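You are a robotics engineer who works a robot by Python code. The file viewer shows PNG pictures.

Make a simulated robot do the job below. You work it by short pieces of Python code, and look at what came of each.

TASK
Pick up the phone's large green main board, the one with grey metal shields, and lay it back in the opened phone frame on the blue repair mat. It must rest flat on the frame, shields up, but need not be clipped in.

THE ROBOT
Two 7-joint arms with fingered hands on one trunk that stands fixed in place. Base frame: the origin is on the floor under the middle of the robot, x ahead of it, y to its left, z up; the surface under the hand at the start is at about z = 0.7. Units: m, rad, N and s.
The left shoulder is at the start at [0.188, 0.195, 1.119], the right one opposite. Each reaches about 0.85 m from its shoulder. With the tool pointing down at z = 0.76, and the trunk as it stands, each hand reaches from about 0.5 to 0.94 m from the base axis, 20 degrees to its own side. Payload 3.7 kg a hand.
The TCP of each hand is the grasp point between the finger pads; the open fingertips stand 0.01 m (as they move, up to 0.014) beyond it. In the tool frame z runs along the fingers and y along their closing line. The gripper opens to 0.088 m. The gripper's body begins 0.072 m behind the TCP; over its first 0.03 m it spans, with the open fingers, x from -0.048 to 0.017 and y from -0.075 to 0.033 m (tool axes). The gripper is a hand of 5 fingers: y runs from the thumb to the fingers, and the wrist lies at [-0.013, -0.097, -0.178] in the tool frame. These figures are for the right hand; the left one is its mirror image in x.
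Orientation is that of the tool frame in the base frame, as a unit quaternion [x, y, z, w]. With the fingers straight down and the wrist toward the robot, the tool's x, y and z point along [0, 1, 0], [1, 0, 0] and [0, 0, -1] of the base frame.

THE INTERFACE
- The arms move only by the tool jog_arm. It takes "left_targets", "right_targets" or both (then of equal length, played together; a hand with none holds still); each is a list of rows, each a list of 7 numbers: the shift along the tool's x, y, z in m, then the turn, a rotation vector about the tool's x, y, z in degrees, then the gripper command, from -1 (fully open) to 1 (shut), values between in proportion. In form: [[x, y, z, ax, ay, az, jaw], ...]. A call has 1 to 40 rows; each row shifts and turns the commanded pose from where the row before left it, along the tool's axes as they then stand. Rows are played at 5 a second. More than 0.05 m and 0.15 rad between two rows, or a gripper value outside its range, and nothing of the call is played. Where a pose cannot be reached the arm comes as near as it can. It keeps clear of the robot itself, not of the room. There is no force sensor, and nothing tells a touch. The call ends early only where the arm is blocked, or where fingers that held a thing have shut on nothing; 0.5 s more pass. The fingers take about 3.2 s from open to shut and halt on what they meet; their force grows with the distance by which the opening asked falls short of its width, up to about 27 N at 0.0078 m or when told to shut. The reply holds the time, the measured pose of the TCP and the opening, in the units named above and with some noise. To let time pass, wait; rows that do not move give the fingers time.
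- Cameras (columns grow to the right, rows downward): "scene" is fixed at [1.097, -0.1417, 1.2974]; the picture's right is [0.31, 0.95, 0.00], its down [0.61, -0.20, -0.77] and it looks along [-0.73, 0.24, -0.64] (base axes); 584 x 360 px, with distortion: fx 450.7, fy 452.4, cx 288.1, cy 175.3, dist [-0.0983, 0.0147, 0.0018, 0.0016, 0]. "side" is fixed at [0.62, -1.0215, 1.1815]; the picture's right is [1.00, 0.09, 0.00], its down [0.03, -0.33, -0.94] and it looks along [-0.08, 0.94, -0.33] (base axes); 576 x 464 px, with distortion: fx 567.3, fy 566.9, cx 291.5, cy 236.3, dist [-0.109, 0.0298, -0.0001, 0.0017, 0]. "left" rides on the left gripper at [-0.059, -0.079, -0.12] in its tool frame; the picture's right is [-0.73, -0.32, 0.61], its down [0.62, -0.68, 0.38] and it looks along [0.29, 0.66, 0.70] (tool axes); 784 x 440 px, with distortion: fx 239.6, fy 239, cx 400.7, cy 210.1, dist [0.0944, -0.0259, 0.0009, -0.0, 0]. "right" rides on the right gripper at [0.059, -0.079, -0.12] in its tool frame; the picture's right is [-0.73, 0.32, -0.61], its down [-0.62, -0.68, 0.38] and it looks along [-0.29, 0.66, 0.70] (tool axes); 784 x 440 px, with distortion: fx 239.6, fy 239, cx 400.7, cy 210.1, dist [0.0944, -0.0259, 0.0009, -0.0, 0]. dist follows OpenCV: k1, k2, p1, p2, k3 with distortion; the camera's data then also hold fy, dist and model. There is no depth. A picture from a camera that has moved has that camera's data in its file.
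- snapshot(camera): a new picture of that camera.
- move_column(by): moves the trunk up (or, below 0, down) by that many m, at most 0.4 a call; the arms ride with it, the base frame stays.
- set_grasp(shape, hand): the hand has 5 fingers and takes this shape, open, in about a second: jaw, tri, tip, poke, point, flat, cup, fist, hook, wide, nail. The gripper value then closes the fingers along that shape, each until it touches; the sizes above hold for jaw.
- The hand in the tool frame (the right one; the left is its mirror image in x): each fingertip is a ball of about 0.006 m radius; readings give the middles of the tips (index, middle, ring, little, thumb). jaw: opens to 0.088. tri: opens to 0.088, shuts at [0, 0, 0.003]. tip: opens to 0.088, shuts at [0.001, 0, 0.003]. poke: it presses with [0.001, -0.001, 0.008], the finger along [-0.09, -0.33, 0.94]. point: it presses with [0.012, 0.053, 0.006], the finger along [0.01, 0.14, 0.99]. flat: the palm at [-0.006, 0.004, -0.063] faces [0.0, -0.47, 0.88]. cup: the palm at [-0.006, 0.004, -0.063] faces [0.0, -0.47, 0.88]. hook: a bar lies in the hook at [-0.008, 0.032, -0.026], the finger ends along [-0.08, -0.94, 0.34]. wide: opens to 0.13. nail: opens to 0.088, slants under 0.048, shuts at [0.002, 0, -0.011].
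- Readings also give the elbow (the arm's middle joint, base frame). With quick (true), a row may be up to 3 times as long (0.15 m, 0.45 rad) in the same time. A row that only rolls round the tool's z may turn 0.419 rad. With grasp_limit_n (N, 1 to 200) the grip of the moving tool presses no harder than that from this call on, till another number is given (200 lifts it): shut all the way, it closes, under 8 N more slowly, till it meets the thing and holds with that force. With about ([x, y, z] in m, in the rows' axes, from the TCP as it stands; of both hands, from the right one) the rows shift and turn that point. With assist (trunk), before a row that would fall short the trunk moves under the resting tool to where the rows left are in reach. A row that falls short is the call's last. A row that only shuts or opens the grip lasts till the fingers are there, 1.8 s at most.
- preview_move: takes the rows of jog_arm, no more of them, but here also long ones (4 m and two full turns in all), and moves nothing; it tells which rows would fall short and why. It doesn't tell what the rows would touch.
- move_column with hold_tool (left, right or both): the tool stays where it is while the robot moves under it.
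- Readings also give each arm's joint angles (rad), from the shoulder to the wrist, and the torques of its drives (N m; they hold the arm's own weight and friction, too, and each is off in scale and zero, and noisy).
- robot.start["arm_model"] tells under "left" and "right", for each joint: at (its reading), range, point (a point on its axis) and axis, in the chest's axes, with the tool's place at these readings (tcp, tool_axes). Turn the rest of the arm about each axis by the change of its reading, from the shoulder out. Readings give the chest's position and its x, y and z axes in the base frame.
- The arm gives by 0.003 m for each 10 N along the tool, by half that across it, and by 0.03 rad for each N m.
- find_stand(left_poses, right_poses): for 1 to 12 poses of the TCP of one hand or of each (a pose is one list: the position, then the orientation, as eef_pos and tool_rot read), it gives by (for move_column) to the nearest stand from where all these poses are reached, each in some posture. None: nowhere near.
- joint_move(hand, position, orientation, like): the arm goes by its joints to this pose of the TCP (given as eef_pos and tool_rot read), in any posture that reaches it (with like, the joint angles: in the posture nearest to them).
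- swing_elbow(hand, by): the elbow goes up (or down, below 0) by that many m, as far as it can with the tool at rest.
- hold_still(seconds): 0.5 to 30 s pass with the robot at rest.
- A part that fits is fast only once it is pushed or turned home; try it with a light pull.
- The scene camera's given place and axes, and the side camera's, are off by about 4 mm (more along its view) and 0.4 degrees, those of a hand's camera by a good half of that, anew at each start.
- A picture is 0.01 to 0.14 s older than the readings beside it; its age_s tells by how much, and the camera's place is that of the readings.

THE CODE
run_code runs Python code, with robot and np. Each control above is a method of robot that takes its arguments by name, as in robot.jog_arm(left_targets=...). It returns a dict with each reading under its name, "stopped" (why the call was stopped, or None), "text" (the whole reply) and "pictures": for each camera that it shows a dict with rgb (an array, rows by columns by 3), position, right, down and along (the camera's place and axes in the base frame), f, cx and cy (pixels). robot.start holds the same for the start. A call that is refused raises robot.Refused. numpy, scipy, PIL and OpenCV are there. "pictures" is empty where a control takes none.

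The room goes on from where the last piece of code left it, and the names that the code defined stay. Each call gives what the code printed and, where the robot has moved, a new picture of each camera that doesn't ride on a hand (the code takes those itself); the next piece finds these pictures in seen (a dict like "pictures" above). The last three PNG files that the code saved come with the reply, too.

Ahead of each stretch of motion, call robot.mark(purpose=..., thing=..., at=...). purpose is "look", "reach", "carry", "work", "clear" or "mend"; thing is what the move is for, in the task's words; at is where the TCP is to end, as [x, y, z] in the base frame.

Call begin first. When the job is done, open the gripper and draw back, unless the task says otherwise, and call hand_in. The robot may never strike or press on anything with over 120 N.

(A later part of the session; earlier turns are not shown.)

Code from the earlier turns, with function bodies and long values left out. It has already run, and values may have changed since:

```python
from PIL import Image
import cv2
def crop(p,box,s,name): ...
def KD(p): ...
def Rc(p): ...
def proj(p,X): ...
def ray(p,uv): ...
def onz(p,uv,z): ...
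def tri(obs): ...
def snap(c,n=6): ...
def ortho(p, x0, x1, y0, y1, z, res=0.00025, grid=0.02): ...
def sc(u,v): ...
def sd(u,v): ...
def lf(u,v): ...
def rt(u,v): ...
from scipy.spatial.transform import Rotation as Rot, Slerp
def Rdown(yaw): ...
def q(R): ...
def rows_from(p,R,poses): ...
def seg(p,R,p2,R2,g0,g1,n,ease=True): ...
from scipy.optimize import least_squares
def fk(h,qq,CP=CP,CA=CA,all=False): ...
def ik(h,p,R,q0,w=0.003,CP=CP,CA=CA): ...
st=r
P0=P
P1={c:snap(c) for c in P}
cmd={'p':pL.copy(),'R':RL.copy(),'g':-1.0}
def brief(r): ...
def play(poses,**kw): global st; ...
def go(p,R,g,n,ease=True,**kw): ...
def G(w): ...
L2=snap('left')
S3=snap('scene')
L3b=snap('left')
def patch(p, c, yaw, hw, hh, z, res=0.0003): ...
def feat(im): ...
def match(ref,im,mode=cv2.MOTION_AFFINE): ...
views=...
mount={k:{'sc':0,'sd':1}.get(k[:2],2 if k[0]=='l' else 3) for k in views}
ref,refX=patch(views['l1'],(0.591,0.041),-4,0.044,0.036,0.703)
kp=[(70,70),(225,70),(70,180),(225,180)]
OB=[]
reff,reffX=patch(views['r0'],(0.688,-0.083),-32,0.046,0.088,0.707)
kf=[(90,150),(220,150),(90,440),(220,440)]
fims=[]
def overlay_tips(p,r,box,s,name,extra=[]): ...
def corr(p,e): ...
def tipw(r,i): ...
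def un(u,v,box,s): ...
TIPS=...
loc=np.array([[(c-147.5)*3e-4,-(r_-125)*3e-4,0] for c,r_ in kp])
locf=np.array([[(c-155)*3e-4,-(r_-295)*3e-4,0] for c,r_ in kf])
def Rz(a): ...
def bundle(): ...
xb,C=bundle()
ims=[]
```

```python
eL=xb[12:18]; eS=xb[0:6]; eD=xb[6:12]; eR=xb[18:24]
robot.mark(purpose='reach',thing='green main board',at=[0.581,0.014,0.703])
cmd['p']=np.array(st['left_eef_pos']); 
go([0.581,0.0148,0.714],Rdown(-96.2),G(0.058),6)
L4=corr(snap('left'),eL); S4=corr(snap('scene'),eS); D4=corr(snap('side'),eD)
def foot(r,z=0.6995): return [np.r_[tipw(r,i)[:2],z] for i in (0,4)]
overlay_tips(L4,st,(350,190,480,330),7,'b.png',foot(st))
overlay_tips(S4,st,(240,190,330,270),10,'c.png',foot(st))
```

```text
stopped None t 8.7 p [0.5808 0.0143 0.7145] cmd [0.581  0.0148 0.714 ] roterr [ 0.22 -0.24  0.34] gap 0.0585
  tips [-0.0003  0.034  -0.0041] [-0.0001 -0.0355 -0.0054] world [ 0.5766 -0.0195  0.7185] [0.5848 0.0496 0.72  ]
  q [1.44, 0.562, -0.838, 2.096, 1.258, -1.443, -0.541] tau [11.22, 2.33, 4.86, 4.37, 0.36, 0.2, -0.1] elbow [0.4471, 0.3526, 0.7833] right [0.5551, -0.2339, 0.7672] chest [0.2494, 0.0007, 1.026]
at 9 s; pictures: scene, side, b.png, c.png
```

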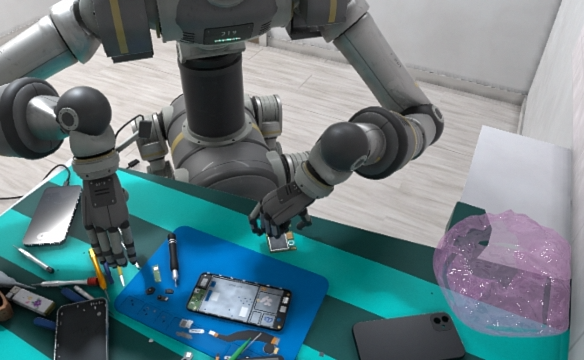

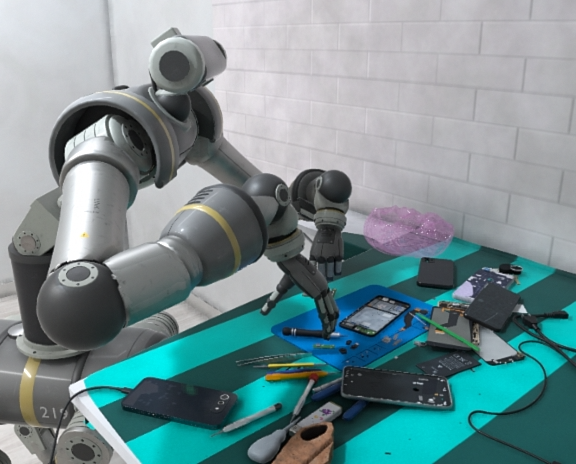

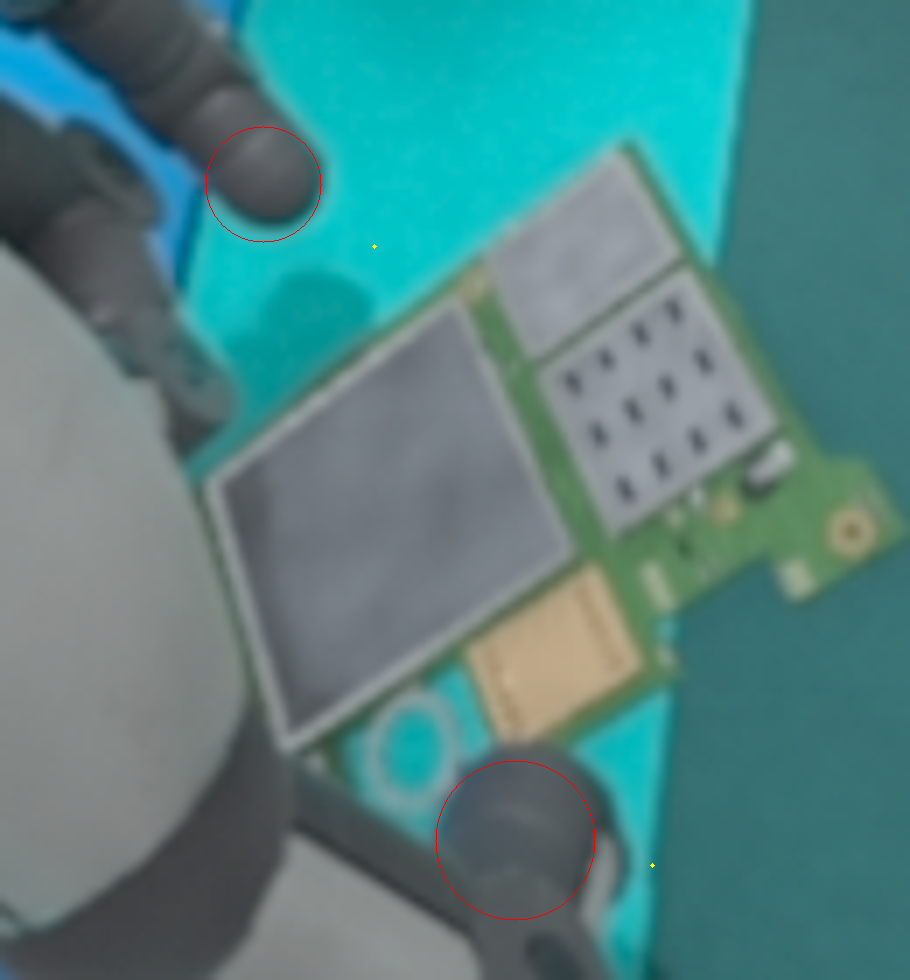

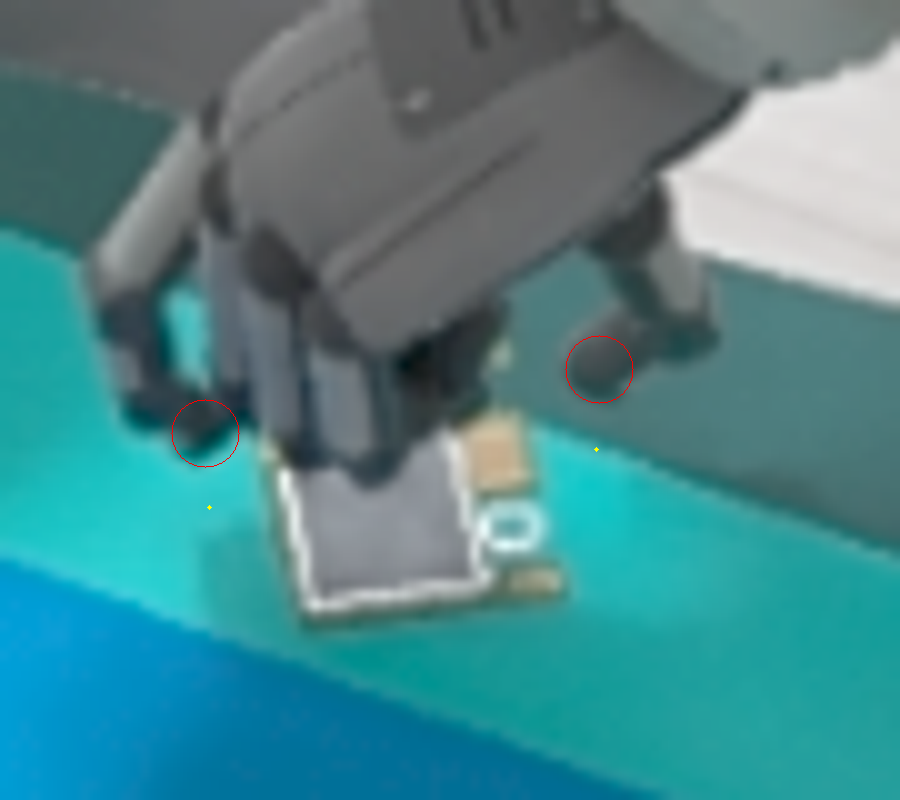

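```python
views['l4']=snap('left'); mount['l4']=2
im,fX=patch(views['l4'],(0.581,0.013),-6.5,0.044,0.036,0.703)
# masked match (thumb hides a corner)
a,b=feat(ref),feat(im); m=25
W=np.array([[1,0,m],[0,1,m]],np.float32); msk=np.zeros(b.shape,np.uint8); msk[75:215,30:235]=1
cc,W=cv2.findTransformECC(a[m:-m,m:-m],b,W,cv2.MOTION_AFFINE,(3,200,1e-6),msk,1); print(cc,W)
for i,(c_,r_) in enumerate(kp): OB.append(('l4','B',i,proj(views['l4'],fX(*(W@np.array([c_-m,r_-m,1]))))))
TIPS+= [('l4',tipw(st,0),un(270,173,(350,190),7),1.5),('l4',tipw(st,4),un(528,830,(350,190),7),3)]
xb,C=bundle()
```

```text
0.9830234143768454 [[ 0.99826616  0.00057114 22.761337  ]
 [-0.00451423  0.9990221  18.392282  ]]
chi2 48.820780695772626 110
[[ 0.0014 -0.0004  0.0048 -0.0016  0.0025 -0.0025]
 [-0.0006  0.0009  0.0003 -0.002  -0.0001 -0.0008]
 [ 0.0004  0.0007  0.0018 -0.0024 -0.0023 -0.0001]
 [ 0.0032  0.0001 -0.0023 -0.0006 -0.0002  0.0015]]
[ 0.5914  0.0422  0.7017 -0.0675 -0.0077  0.5816  0.0134 -0.1085  0.6909 -0.0844  0.7052 -0.5594  0.0097  0.0244]
[0.0005 0.0005 0.0009 0.0028 0.0034 0.0004 0.0005 0.0037 0.0006 0.0007 0.0009 0.0041 0.0099 0.004 ]
at 9 s; pictures: none, as the robot has not moved
```

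```python
eL=xb[12:18]; eS=xb[0:6]; eD=xb[6:12]; eR=xb[18:24]
def look(boxL=(350,190,480,330),boxS=(240,190,330,270)):
    global Lc,Sc
    Lc=corr(snap('left'),eL); Sc=corr(snap('scene'),eS)
    overlay_tips(Lc,st,boxL,7,'b.png',foot(st)); overlay_tips(Sc,st,boxS,10,'c.png',foot(st))
# level the two tips (thumb reads 1.4 mm higher)
Rg=Rdown(-96.4)@Rot.from_euler('x',-0.7,degrees=True).as_matrix()
print(Rg@np.array([0,-0.035,0]))
go([0.5815,0.0148,0.6995],Rg,G(0.058),4)
look()
```

```text
[ 0.00390112  0.03477928 -0.0004276 ]
stopped None t 10.0 p [0.5813 0.0151 0.7021] cmd [0.5815 0.0148 0.6995] roterr [ 0.57 -0.34  0.14] gap 0.0576
  tips [-0.0002  0.035  -0.005 ] [-0.0002 -0.0347 -0.0061] world [ 0.5771 -0.0196  0.7072] [0.5851 0.0496 0.7081]
  q [1.417, 0.565, -0.841, 2.073, 1.25, -1.415, -0.572] tau [9.88, 2.67, 4.01, 4.76, 0.12, 0.05, -0.09] elbow [0.4448, 0.3513, 0.7796] right [0.555, -0.2339, 0.7673] chest [0.2492, 0.0006, 1.0261]
at 10 s; pictures: scene, side, b.png, c.png
```

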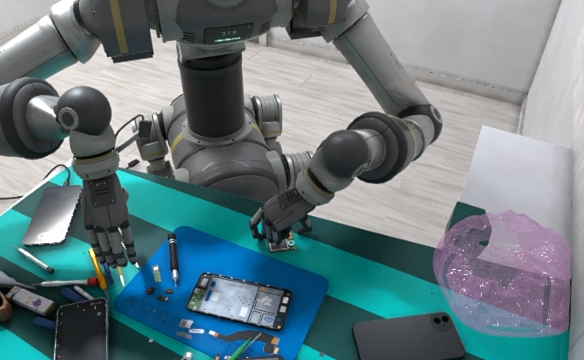

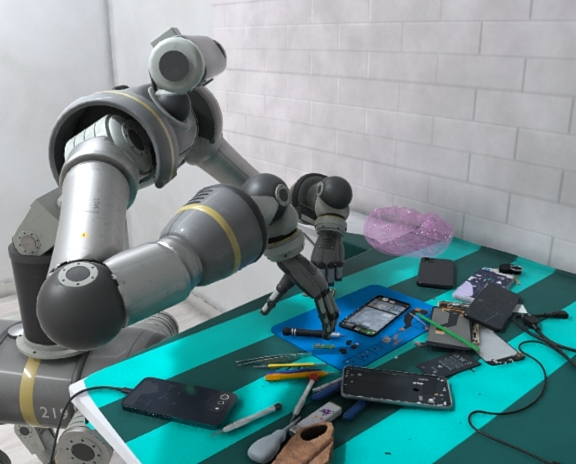

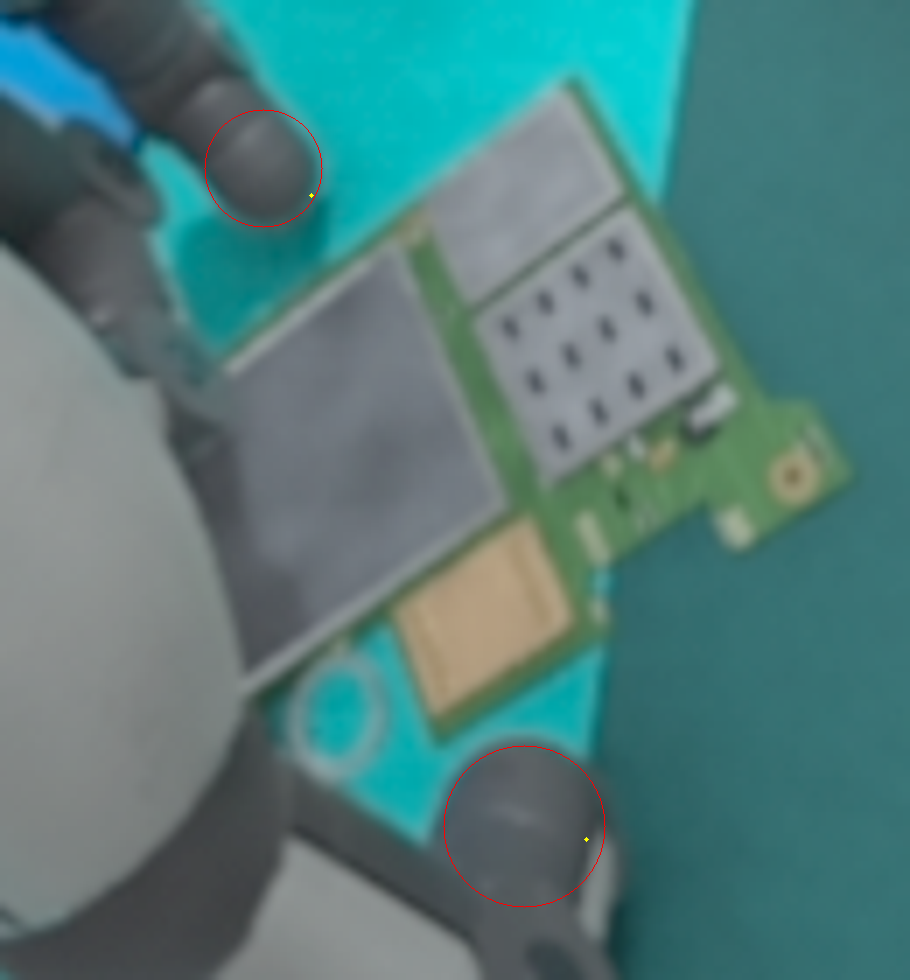

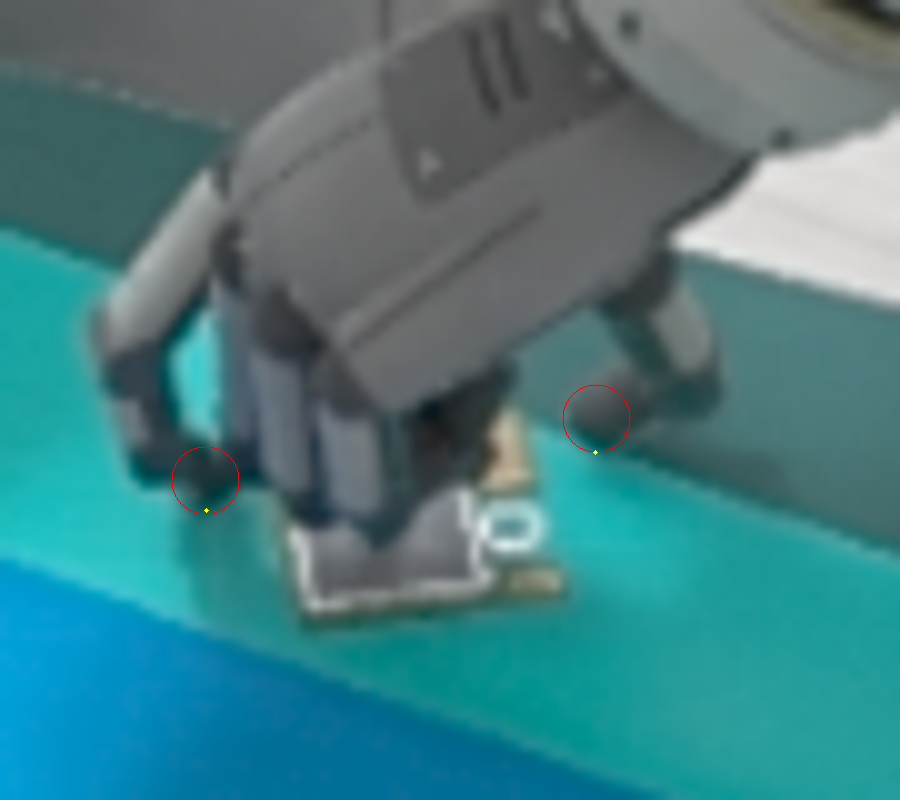

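```python
pg=cmd['p']+[0,0,-0.0006]
play([(pg,Rg,G(0.058)),(pg,Rg,1.0),(pg,Rg,1.0)],grasp_limit_n=5)
print(st['text'])
look()
```

```text
stopped None t 13.1 p [0.581  0.0141 0.7002] cmd [0.5815 0.0148 0.6989] roterr [ 0.45 -0.33  0.14] gap 0.0
  tips [-0.0029  0.0025 -0.0099] [-0.0025 -0.0065 -0.0119] world [0.5779 0.012  0.7101] [0.5793 0.0209 0.7121]
  q [1.414, 0.565, -0.843, 2.073, 1.248, -1.414, -0.576] tau [10.26, 2.46, 4.93, 4.74, 0.33, 0.27, -0.12] elbow [0.4451, 0.3527, 0.7808] right [0.5551, -0.2339, 0.7673] chest [0.2494, 0.0007, 1.026]
clock: 13.1
left_eef_pos: [0.581, 0.0141, 0.7002]
left_tool_rot: [0.998, -0.057, -0.003, 0.002]
left_finger_gap: 0.0
left_shape: nail
left_fingertips: [[-0.0029, 0.0025, -0.0099], [0.0079, -0.0027, -0.0402], [0.0212, -0.0055, -0.0465], [0.0299, -0.0065, -0.052], [-0.0025, -0.0065, -0.0119]]
left_joint angles: [1.414, 0.565, -0.843, 2.073, 1.248, -1.414, -0.576]
left_joint torques: [10.26, 2.46, 4.93, 4.74, 0.33, 0.27, -0.12]
left_elbow: [0.4451, 0.3527, 0.7808]
right_eef_pos: [0.5551, -0.2339, 0.7673]
right_tool_rot: [0.7, 0.7, -0.101, -0.098]
right_finger_gap: 0.0877
right_shape: jaw
right_fingertips: [[0.0052, 0.0494, 0.002], [-0.0089, 0.0499, 0.0026], [-0.0231, 0.0505, -0.0001], [-0.0364, 0.0482, -0.0158], [0.0003, -0.0499, 0.0018]]
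right_joint angles: [1.349, 1.23, -0.634, 2.505, -2.131, 1.592, -2.075]
right_joint torques: [6.16, 7.67, 5.45, 0.24, -0.32, -0.24, -0.03]
right_elbow: [0.3498, -0.5028, 0.9152]
left joints allow a turn about the tool's z of: [2.967, -2.618]
trunk travel left (down, up): [-0.044, 0.372]
chest position: [0.2494, 0.0007, 1.026]
chest axes: [[0.6847, 0.0, -0.7289], [0.0, 1.0, 0.0], [0.7289, 0.0, 0.6847]]
at 13 s; pictures: scene, side, b.png, c.png
```

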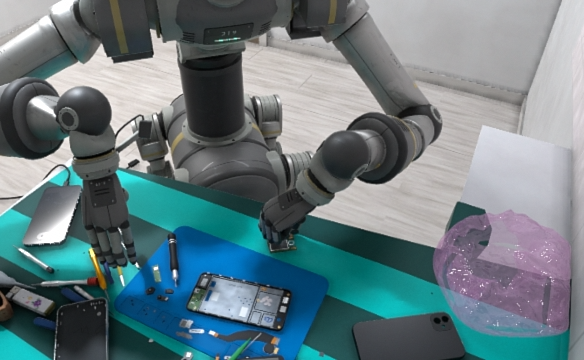

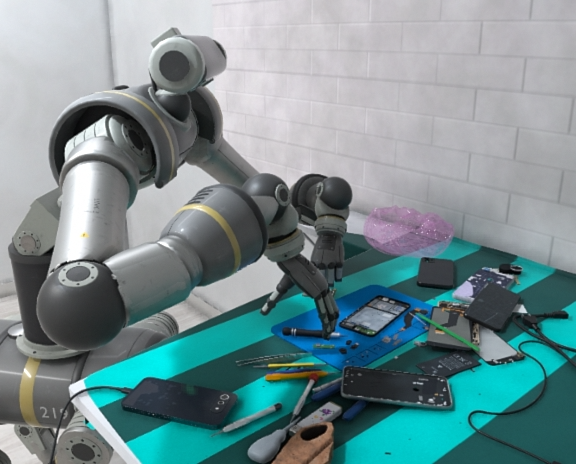

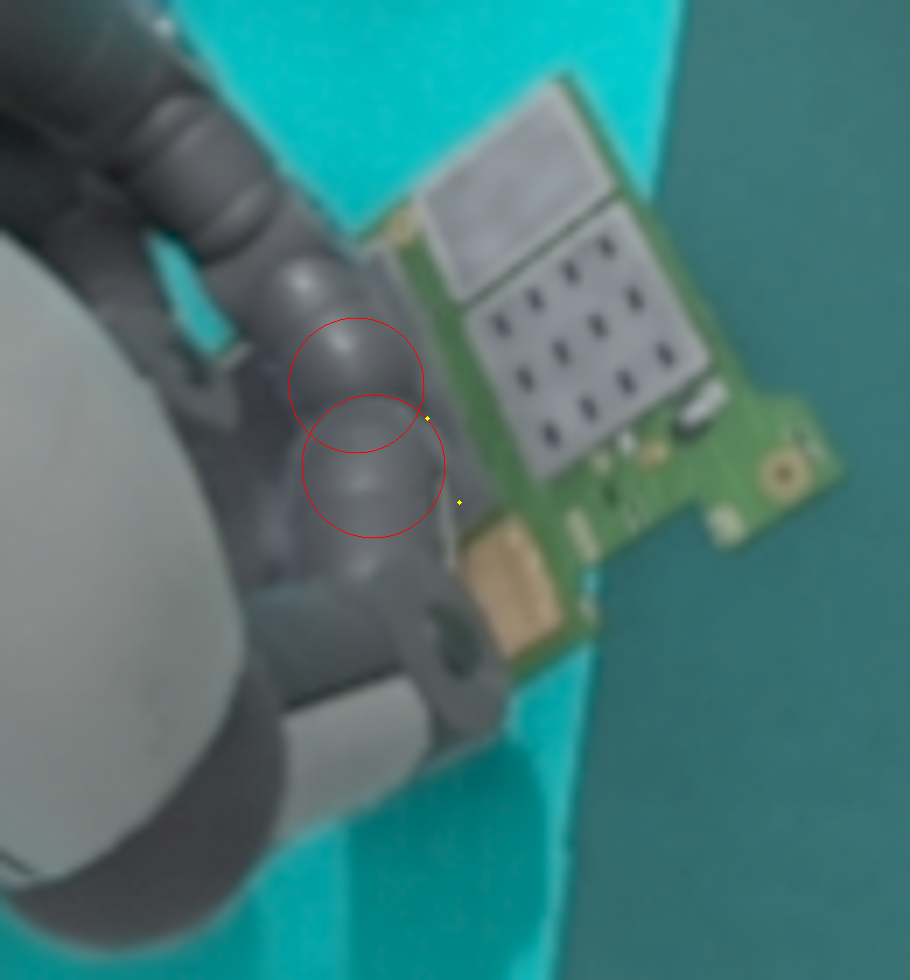

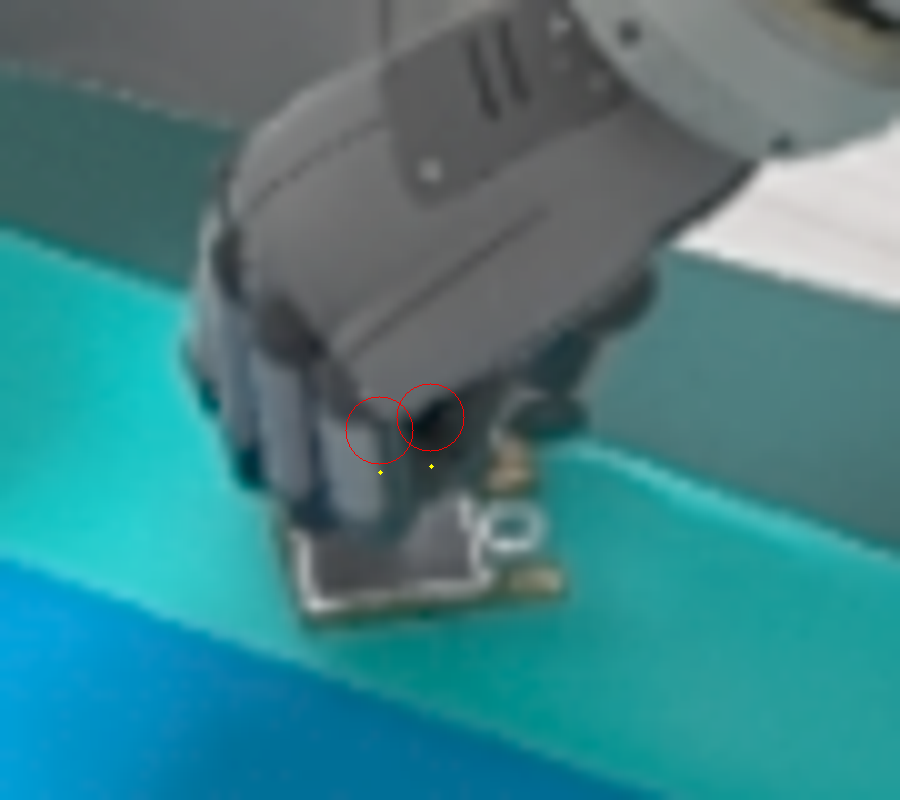

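```python
robot.mark(purpose='mend',thing='green main board',at=[0.5815,0.0148,0.697])
ph=np.array([0.5815,0.0148,0.706])
play([(ph,Rg,1.0),(ph,Rg,G(0.040))])
La=corr(snap('left'),eL); Sa=corr(snap('scene'),eS); sta=st
overlay_tips(Sa,st,(240,190,330,270),10,'a.png',foot(st))
play([(ph,Rg,G(0.050))])
look()
```

```text
stopped None t 14.3 p [0.58   0.0137 0.7071] cmd [0.5815 0.0148 0.706 ] roterr [ 0.45 -0.33  0.14] gap 0.0407
  tips [-0.0016  0.0266 -0.0106] [-0.0011 -0.0269 -0.0104] world [ 0.5754 -0.0125  0.7178] [0.582  0.0406 0.7174]
  q [1.424, 0.564, -0.838, 2.087, 1.255, -1.426, -0.559] tau [10.4, 2.13, 4.88, 4.57, 0.36, 0.27, -0.16] elbow [0.4474, 0.3532, 0.7844] right [0.555, -0.2339, 0.7672] chest [0.2494, 0.0007, 1.026]
stopped None t 15.0 p [0.58   0.0136 0.7071] cmd [0.5815 0.0148 0.706 ] roterr [ 0.45 -0.33  0.14] gap 0.0502
  tips [ 0.0001  0.0315 -0.0091] [ 0.0005 -0.0311 -0.0104] world [ 0.5766 -0.0177  0.7163] [0.5841 0.0445 0.7174]
  q [1.424, 0.564, -0.838, 2.087, 1.255, -1.426, -0.559] tau [10.76, 2.61, 4.89, 4.73, 0.34, 0.25, -0.12] elbow [0.4474, 0.3532, 0.7844] right [0.555, -0.2339, 0.7672] chest [0.2494, 0.0007, 1.026]
at 15 s; pictures: scene, side, a.png, b.png, c.png
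```

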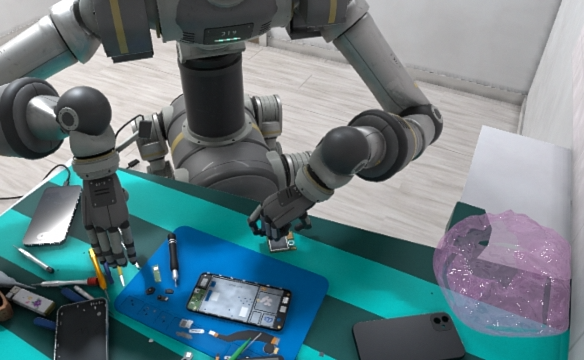

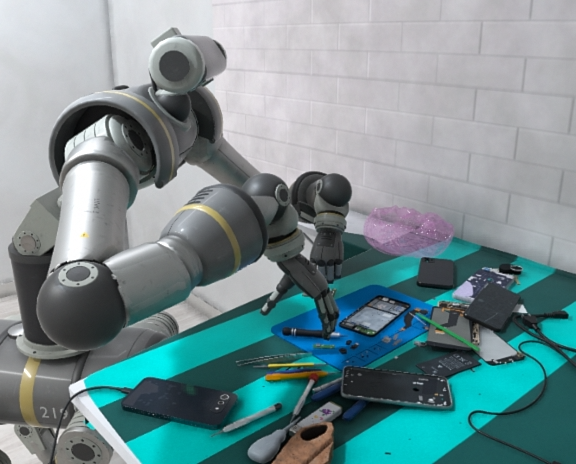

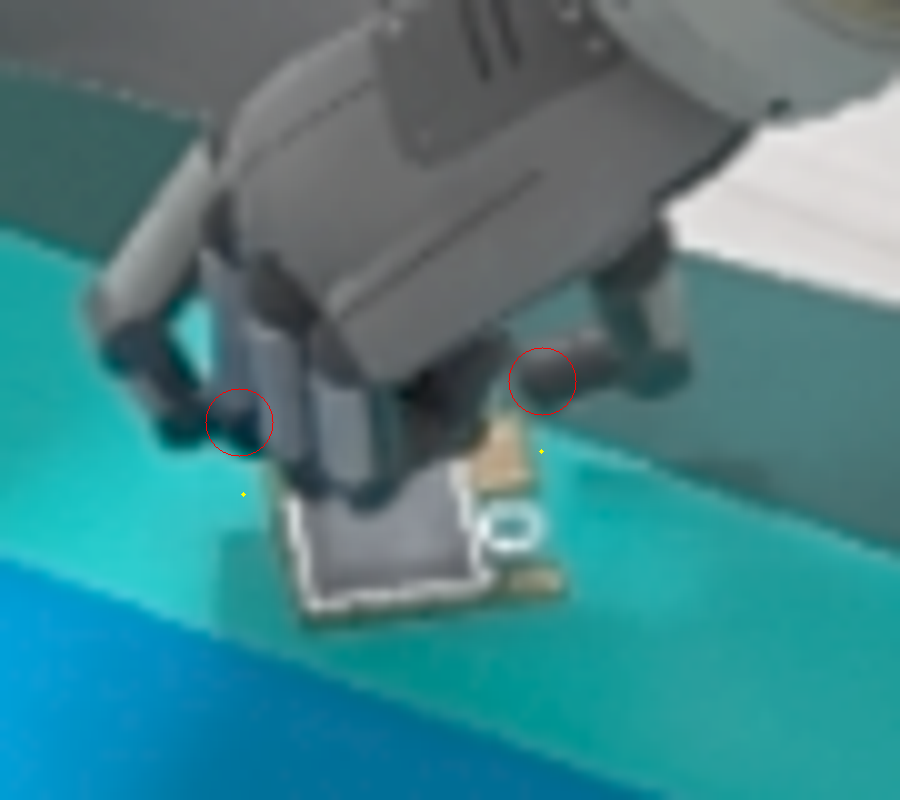

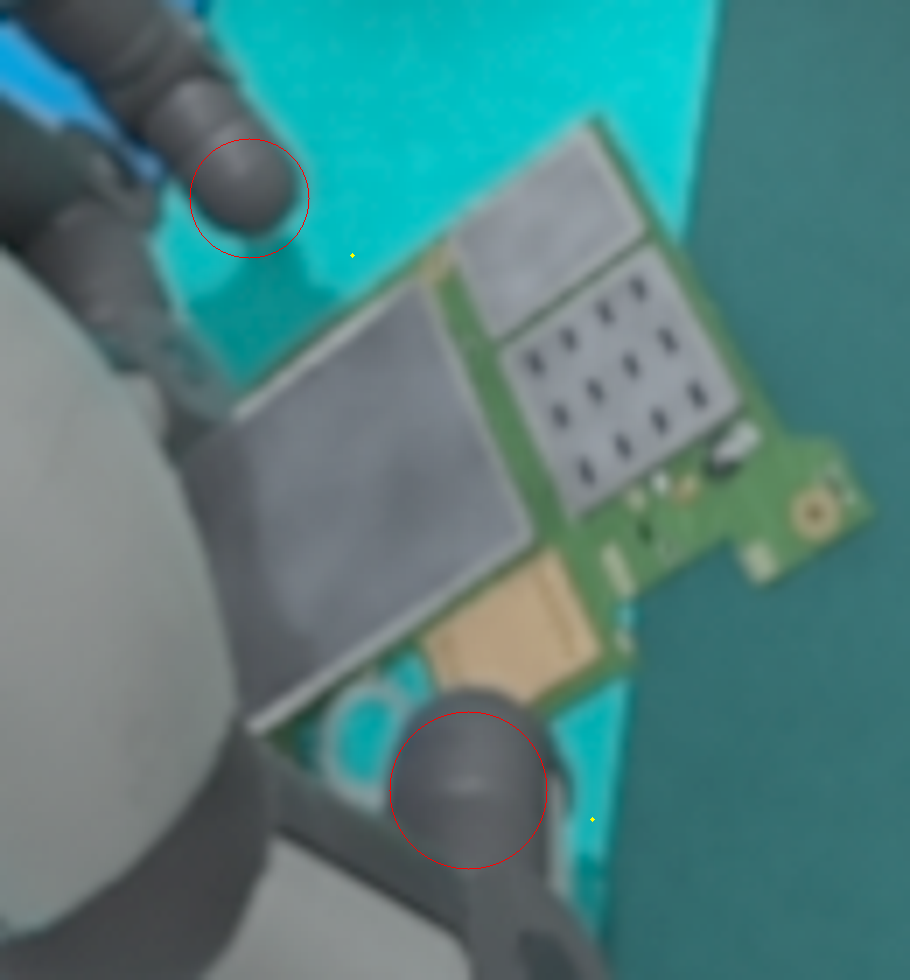

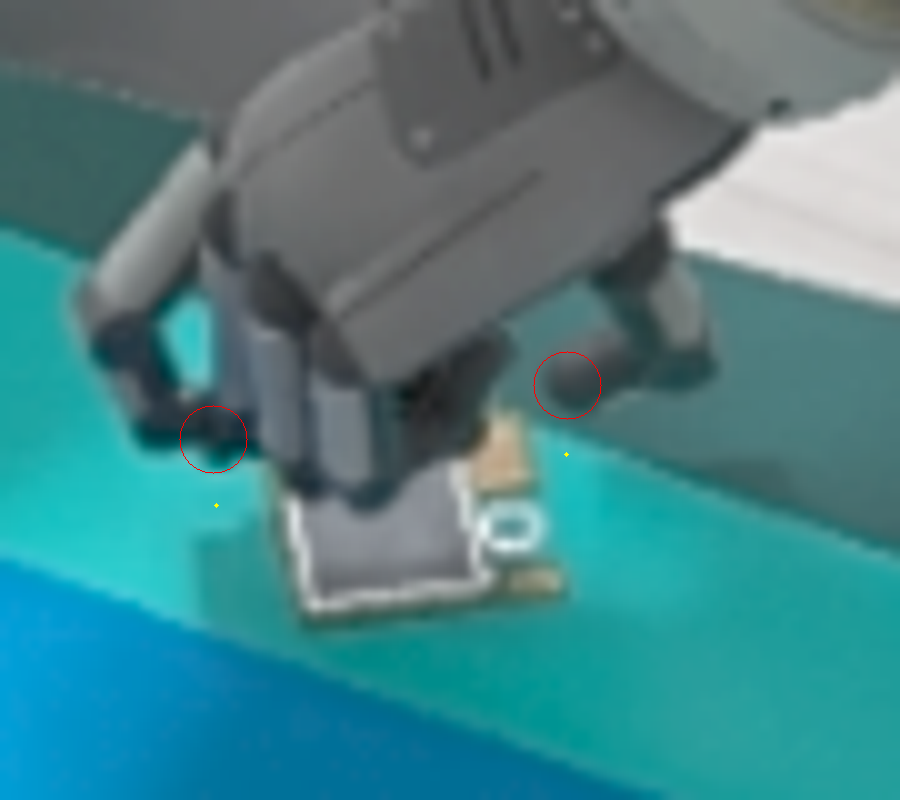

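```python
robot.mark(purpose='mend',thing='green main board',at=[0.5815,0.0146,0.696])
go([0.583,0.0157,0.6932],Rg,G(0.050),4)
look()
```

```text
stopped None t 16.1 p [0.5822 0.0162 0.6972] cmd [0.583  0.0157 0.6932] roterr [ 0.46 -0.22  0.02] gap 0.0497
  tips [ 0.0001  0.0315 -0.0091] [ 0.0005 -0.0311 -0.0104] world [ 0.5788 -0.0151  0.7064] [0.5862 0.0471 0.7075]
  q [1.408, 0.567, -0.843, 2.063, 1.246, -1.405, -0.59] tau [9.3, 2.6, 3.02, 3.24, -0.16, 0.17, -0.21] elbow [0.4434, 0.3534, 0.7818] right [0.5546, -0.2339, 0.7677] chest [0.2482, 0.0009, 1.0261]
at 16 s; pictures: scene, side, b.png, c.png
```

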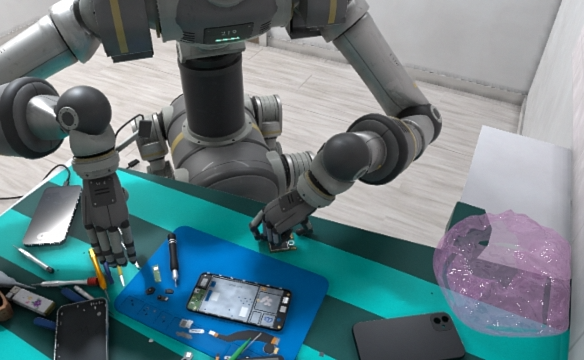

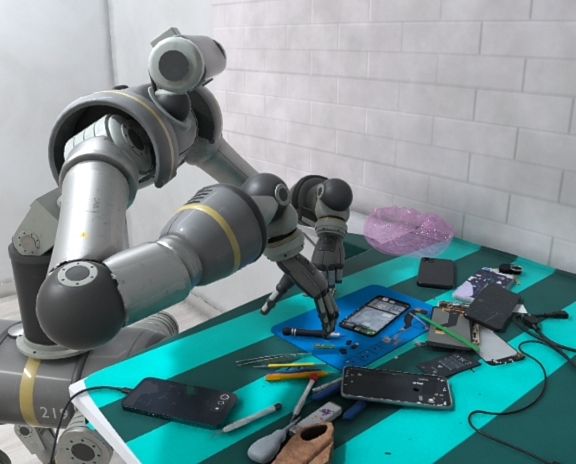

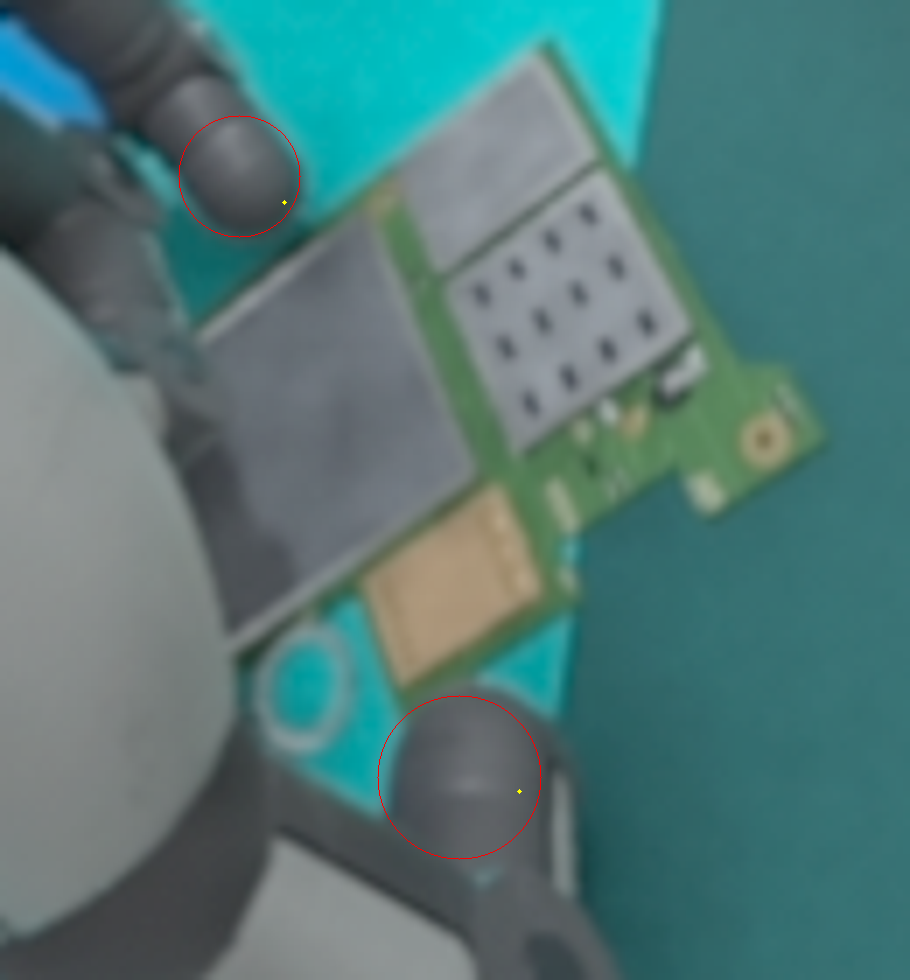

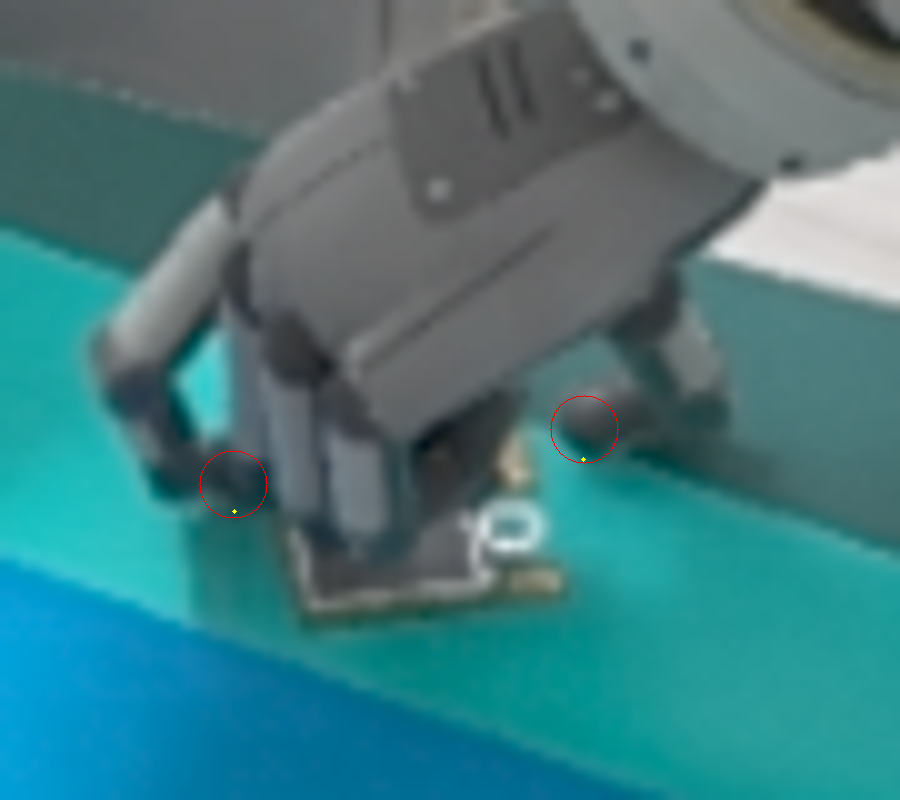

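```python
pg=cmd['p'].copy()
play([(pg,Rg,1.0)],grasp_limit_n=5)
look()
```

```text
stopped None t 17.4 p [0.5834 0.0163 0.6962] cmd [0.583  0.0157 0.6932] roterr [ 0.24 -0.09  0.02] gap 0.0418
  tips [-0.0006  0.027  -0.0111] [-0.0015 -0.0268 -0.0113] world [ 0.5798 -0.0104  0.7075] [0.5849 0.0432 0.7073]
  q [1.405, 0.567, -0.843, 2.061, 1.244, -1.4, -0.593] tau [8.98, 2.56, 3.48, 4.31, 0.21, 0.13, -0.12] elbow [0.4416, 0.3567, 0.7775] right [0.5549, -0.2338, 0.7674] chest [0.2487, 0.0009, 1.0259]
at 17 s; pictures: scene, side, b.png, c.png
```

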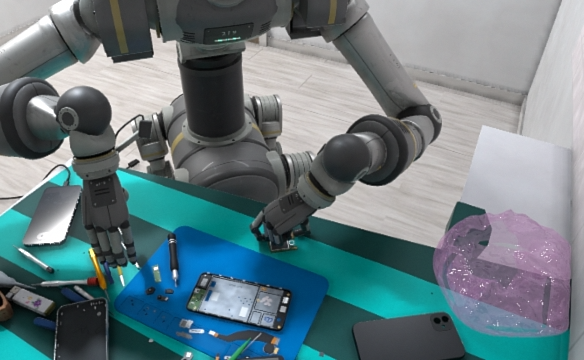

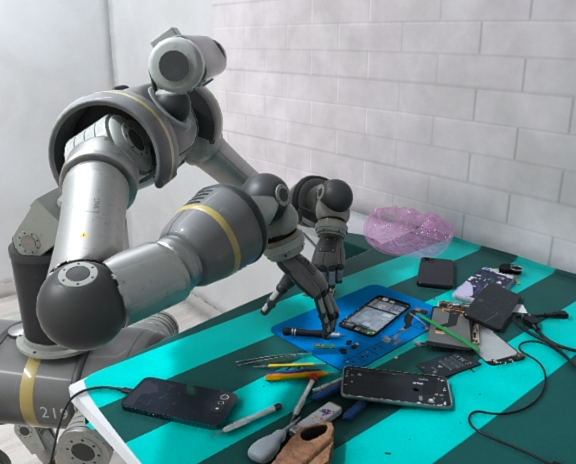

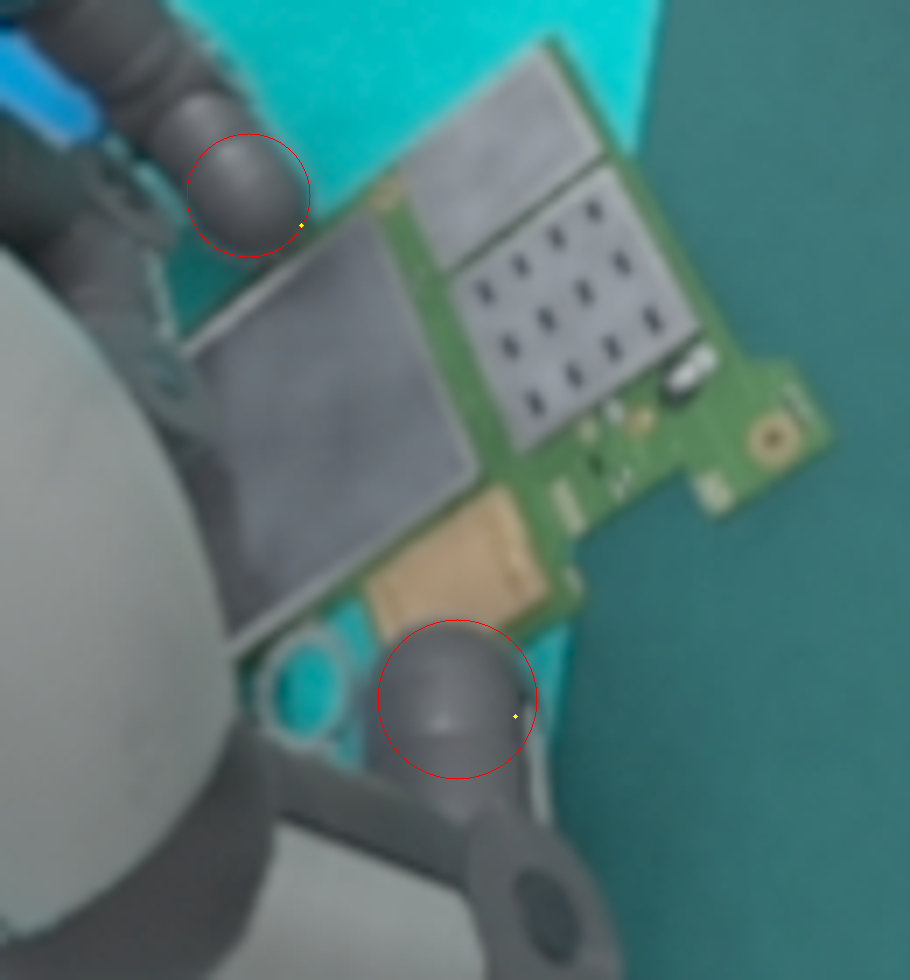

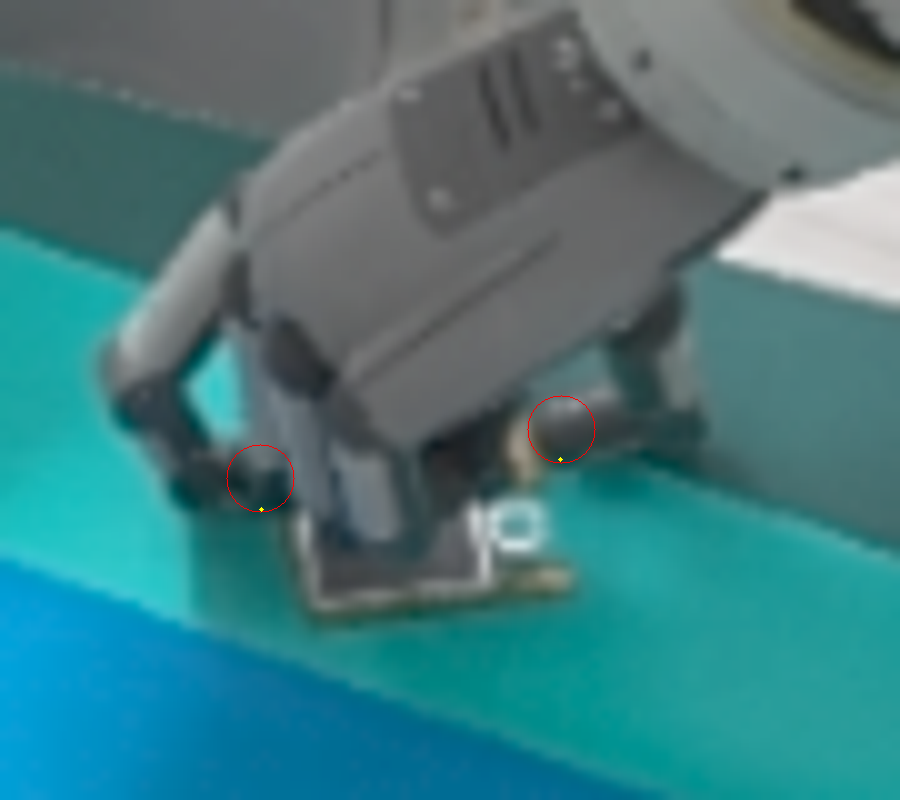

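```python
Lgrip=Lc; stgrip=st
robot.mark(purpose='carry',thing='green main board',at=[0.716,-0.043,0.706])
play([(pg+[0,0,dz],Rg,1.0) for dz in (0.003,0.007,0.013,0.021,0.029)])
look()
```

```text
stopped None t 18.8 p [0.5828 0.0152 0.7235] cmd [0.583  0.0157 0.7222] roterr [ 0.35 -0.1   0.14] gap 0.0417
  tips [-0.0006  0.027  -0.0111] [-0.0015 -0.0268 -0.0113] world [ 0.5792 -0.0115  0.7348] [0.5844 0.0421 0.7346]
  q [1.45, 0.564, -0.82, 2.1, 1.281, -1.449, -0.538] tau [11.15, 2.05, 5.35, 4.68, 0.44, 0.23, -0.11] elbow [0.4525, 0.3499, 0.7867] right [0.555, -0.2339, 0.7673] chest [0.2486, 0.0001, 1.0253]
at 19 s; pictures: scene, side, b.png, c.png
```

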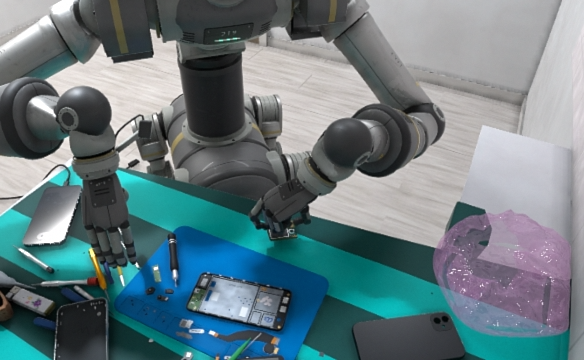

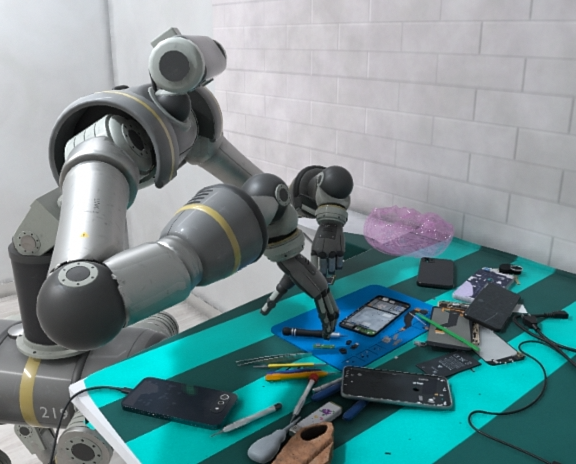

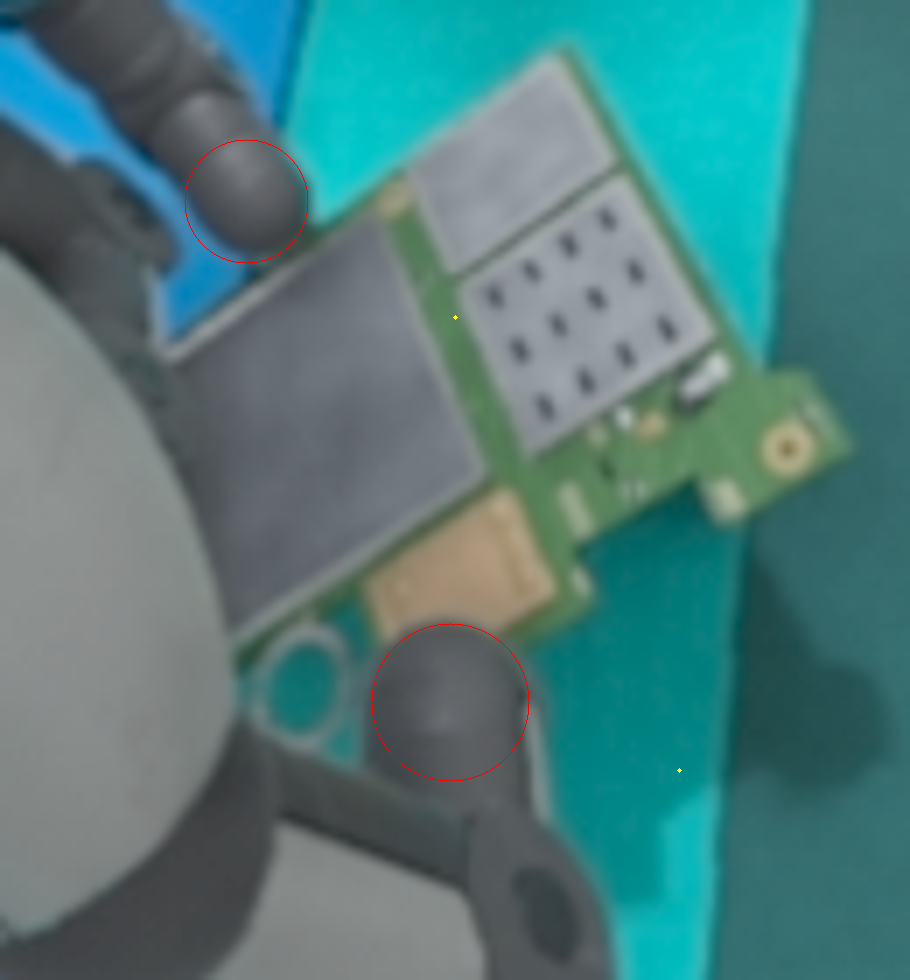

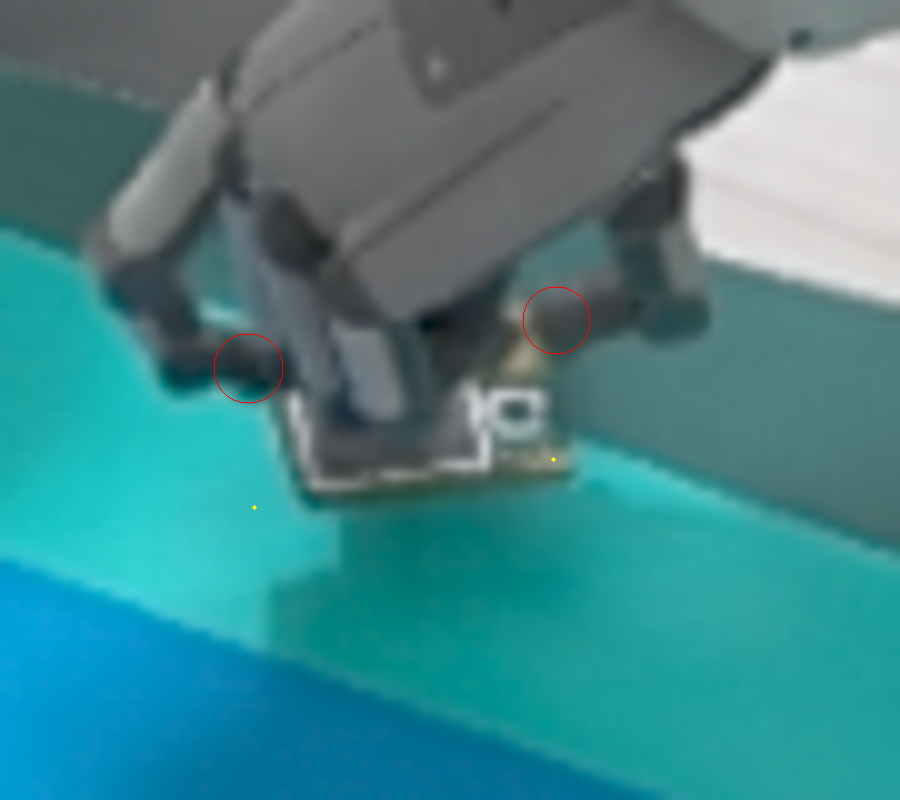

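```python
from scipy.ndimage import map_coordinates
print('tweezer tips',tri([(C['sc0'],sc(607,800)),(C['sd0'],sd(907,367))]),tri([(C['sc0'],sc(545,830)),(C['sd0'],sd(948,374))]))
# board model: origin on shield top plane, u along the long side, v toward the ears
B0=np.r_[xb[29:31],xb[26]]; RB0=Rz(np.radians(-6.2))
im=patch(C['l3'],B0,-6.2,0.04,0.03,xb[26]-0.0012,0.0001)[0]
for u in range(0,800,100):
    for v in range(0,600,100): cv2.circle(im,(u,v),2,(255,0,0),-1)
Image.fromarray(im).save('a.png')
U,V=np.meshgrid(np.arange(-0.0295,0.0305,0.0004),np.arange(-0.022,0.024,0.0004)); U=U.ravel();V=V.ravel()
k=(V<0.0105)|((V<0.018)&(U<0.006))|((U>-0.009)&(U<0.007)&(V<0.0235))
U,V=U[k],V[k]
Uh,Vh=np.meshgrid(np.arange(-0.0325,-0.0265,0.0003),np.arange(0.019,0.025,0.0003)); U=np.r_[U,Uh.ravel()];V=np.r_[V,Vh.ravel()]
MB=np.stack([U,V,np.where(V<0.0115,0,-0.0011)],1)
def samp(img,uv): return map_coordinates(img,[uv[:,1],uv[:,0]],order=1,mode='nearest')
def red(p,s): return cv2.GaussianBlur(p['rgb'][...,0].astype(np.float32),(0,0),s)
TB=samp(red(C['l3'],0.5),proj(C['l3'],B0+MB@RB0.T))
def fit_board(p,c,R,sel):
    M,T=MB[sel],TB[sel]; x=np.r_[np.zeros(6),1,0]
    for s_ in (2,1.2,0.7):
        I=red(p,s_)
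        f=lambda x: samp(I,proj(p,c+x[:3]*1e-3+M@(R@Rot.from_rotvec(x[3:6]*0.03).as_matrix()).T)).astype(float)-x[6]*T-x[7]*10
        def J(x):
            return np.stack([(f(x+d)-f(x-d))/0.1 for d in np.eye(8)*0.05],1)
        r=least_squares(f,x,J,loss='soft_l1',f_scale=6); x=r.x
    return c+x[:3]*1e-3,R@Rot.from_rotvec(x[3:6]*0.03).as_matrix(),np.sqrt(np.mean(r.fun**2))
selH=(MB[:,0]<0.012)&~((MB[:,1]>0.019)&(MB[:,0]>-0.008))
def toolpose(p):  # tool pose from an (averaged, corrected) left picture
    return p['position']-Rc(p).T@camoff, Rc(p).T@camrot
Rn=np.array([[-0.7253,-0.3231,0.6079],[0.6243,-0.6807,0.3832],[0.29,0.6575,0.6954]])
for nm,p,s_ in (('grip',Lgrip,stgrip),('lifted',Lc,st)):
    pt=np.array(s_['left_eef_pos']); Rt=Rot.from_quat(s_['left_tool_rot']).as_matrix()
    c,R,e=fit_board(p,pt+[-0.0015,-0.0018,0.0058],RB0,selH)
    print(nm,c.round(4),Rot.from_matrix(R).as_euler('xyz',degrees=True).round(1),round(e,1),'in tool',(Rt.T@(c-pt)).round(4))
bt,Rbt=Rt.T@(c-pt),Rt.T@R
```

```text
tweezer tips (array([ 0.75217651, -0.06713325,  0.70400295]), [array([ 0.1, -0.2]), array([0.1, 0.1])]) (array([ 0.76008906, -0.08434691,  0.71131421]), [array([0. , 0.1]), array([-0.1, -0.1])])
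grip [0.5815 0.0158 0.7031] [ 0.6  1.3 -6.4] 8.9 in tool [-0.0018  0.0008 -0.0069]
lifted [0.58   0.0151 0.7305] [ 0.2 -2.  -6.5] 12.4 in tool [-0.0028  0.0004 -0.007 ]
at 19 s; pictures: a.png
```

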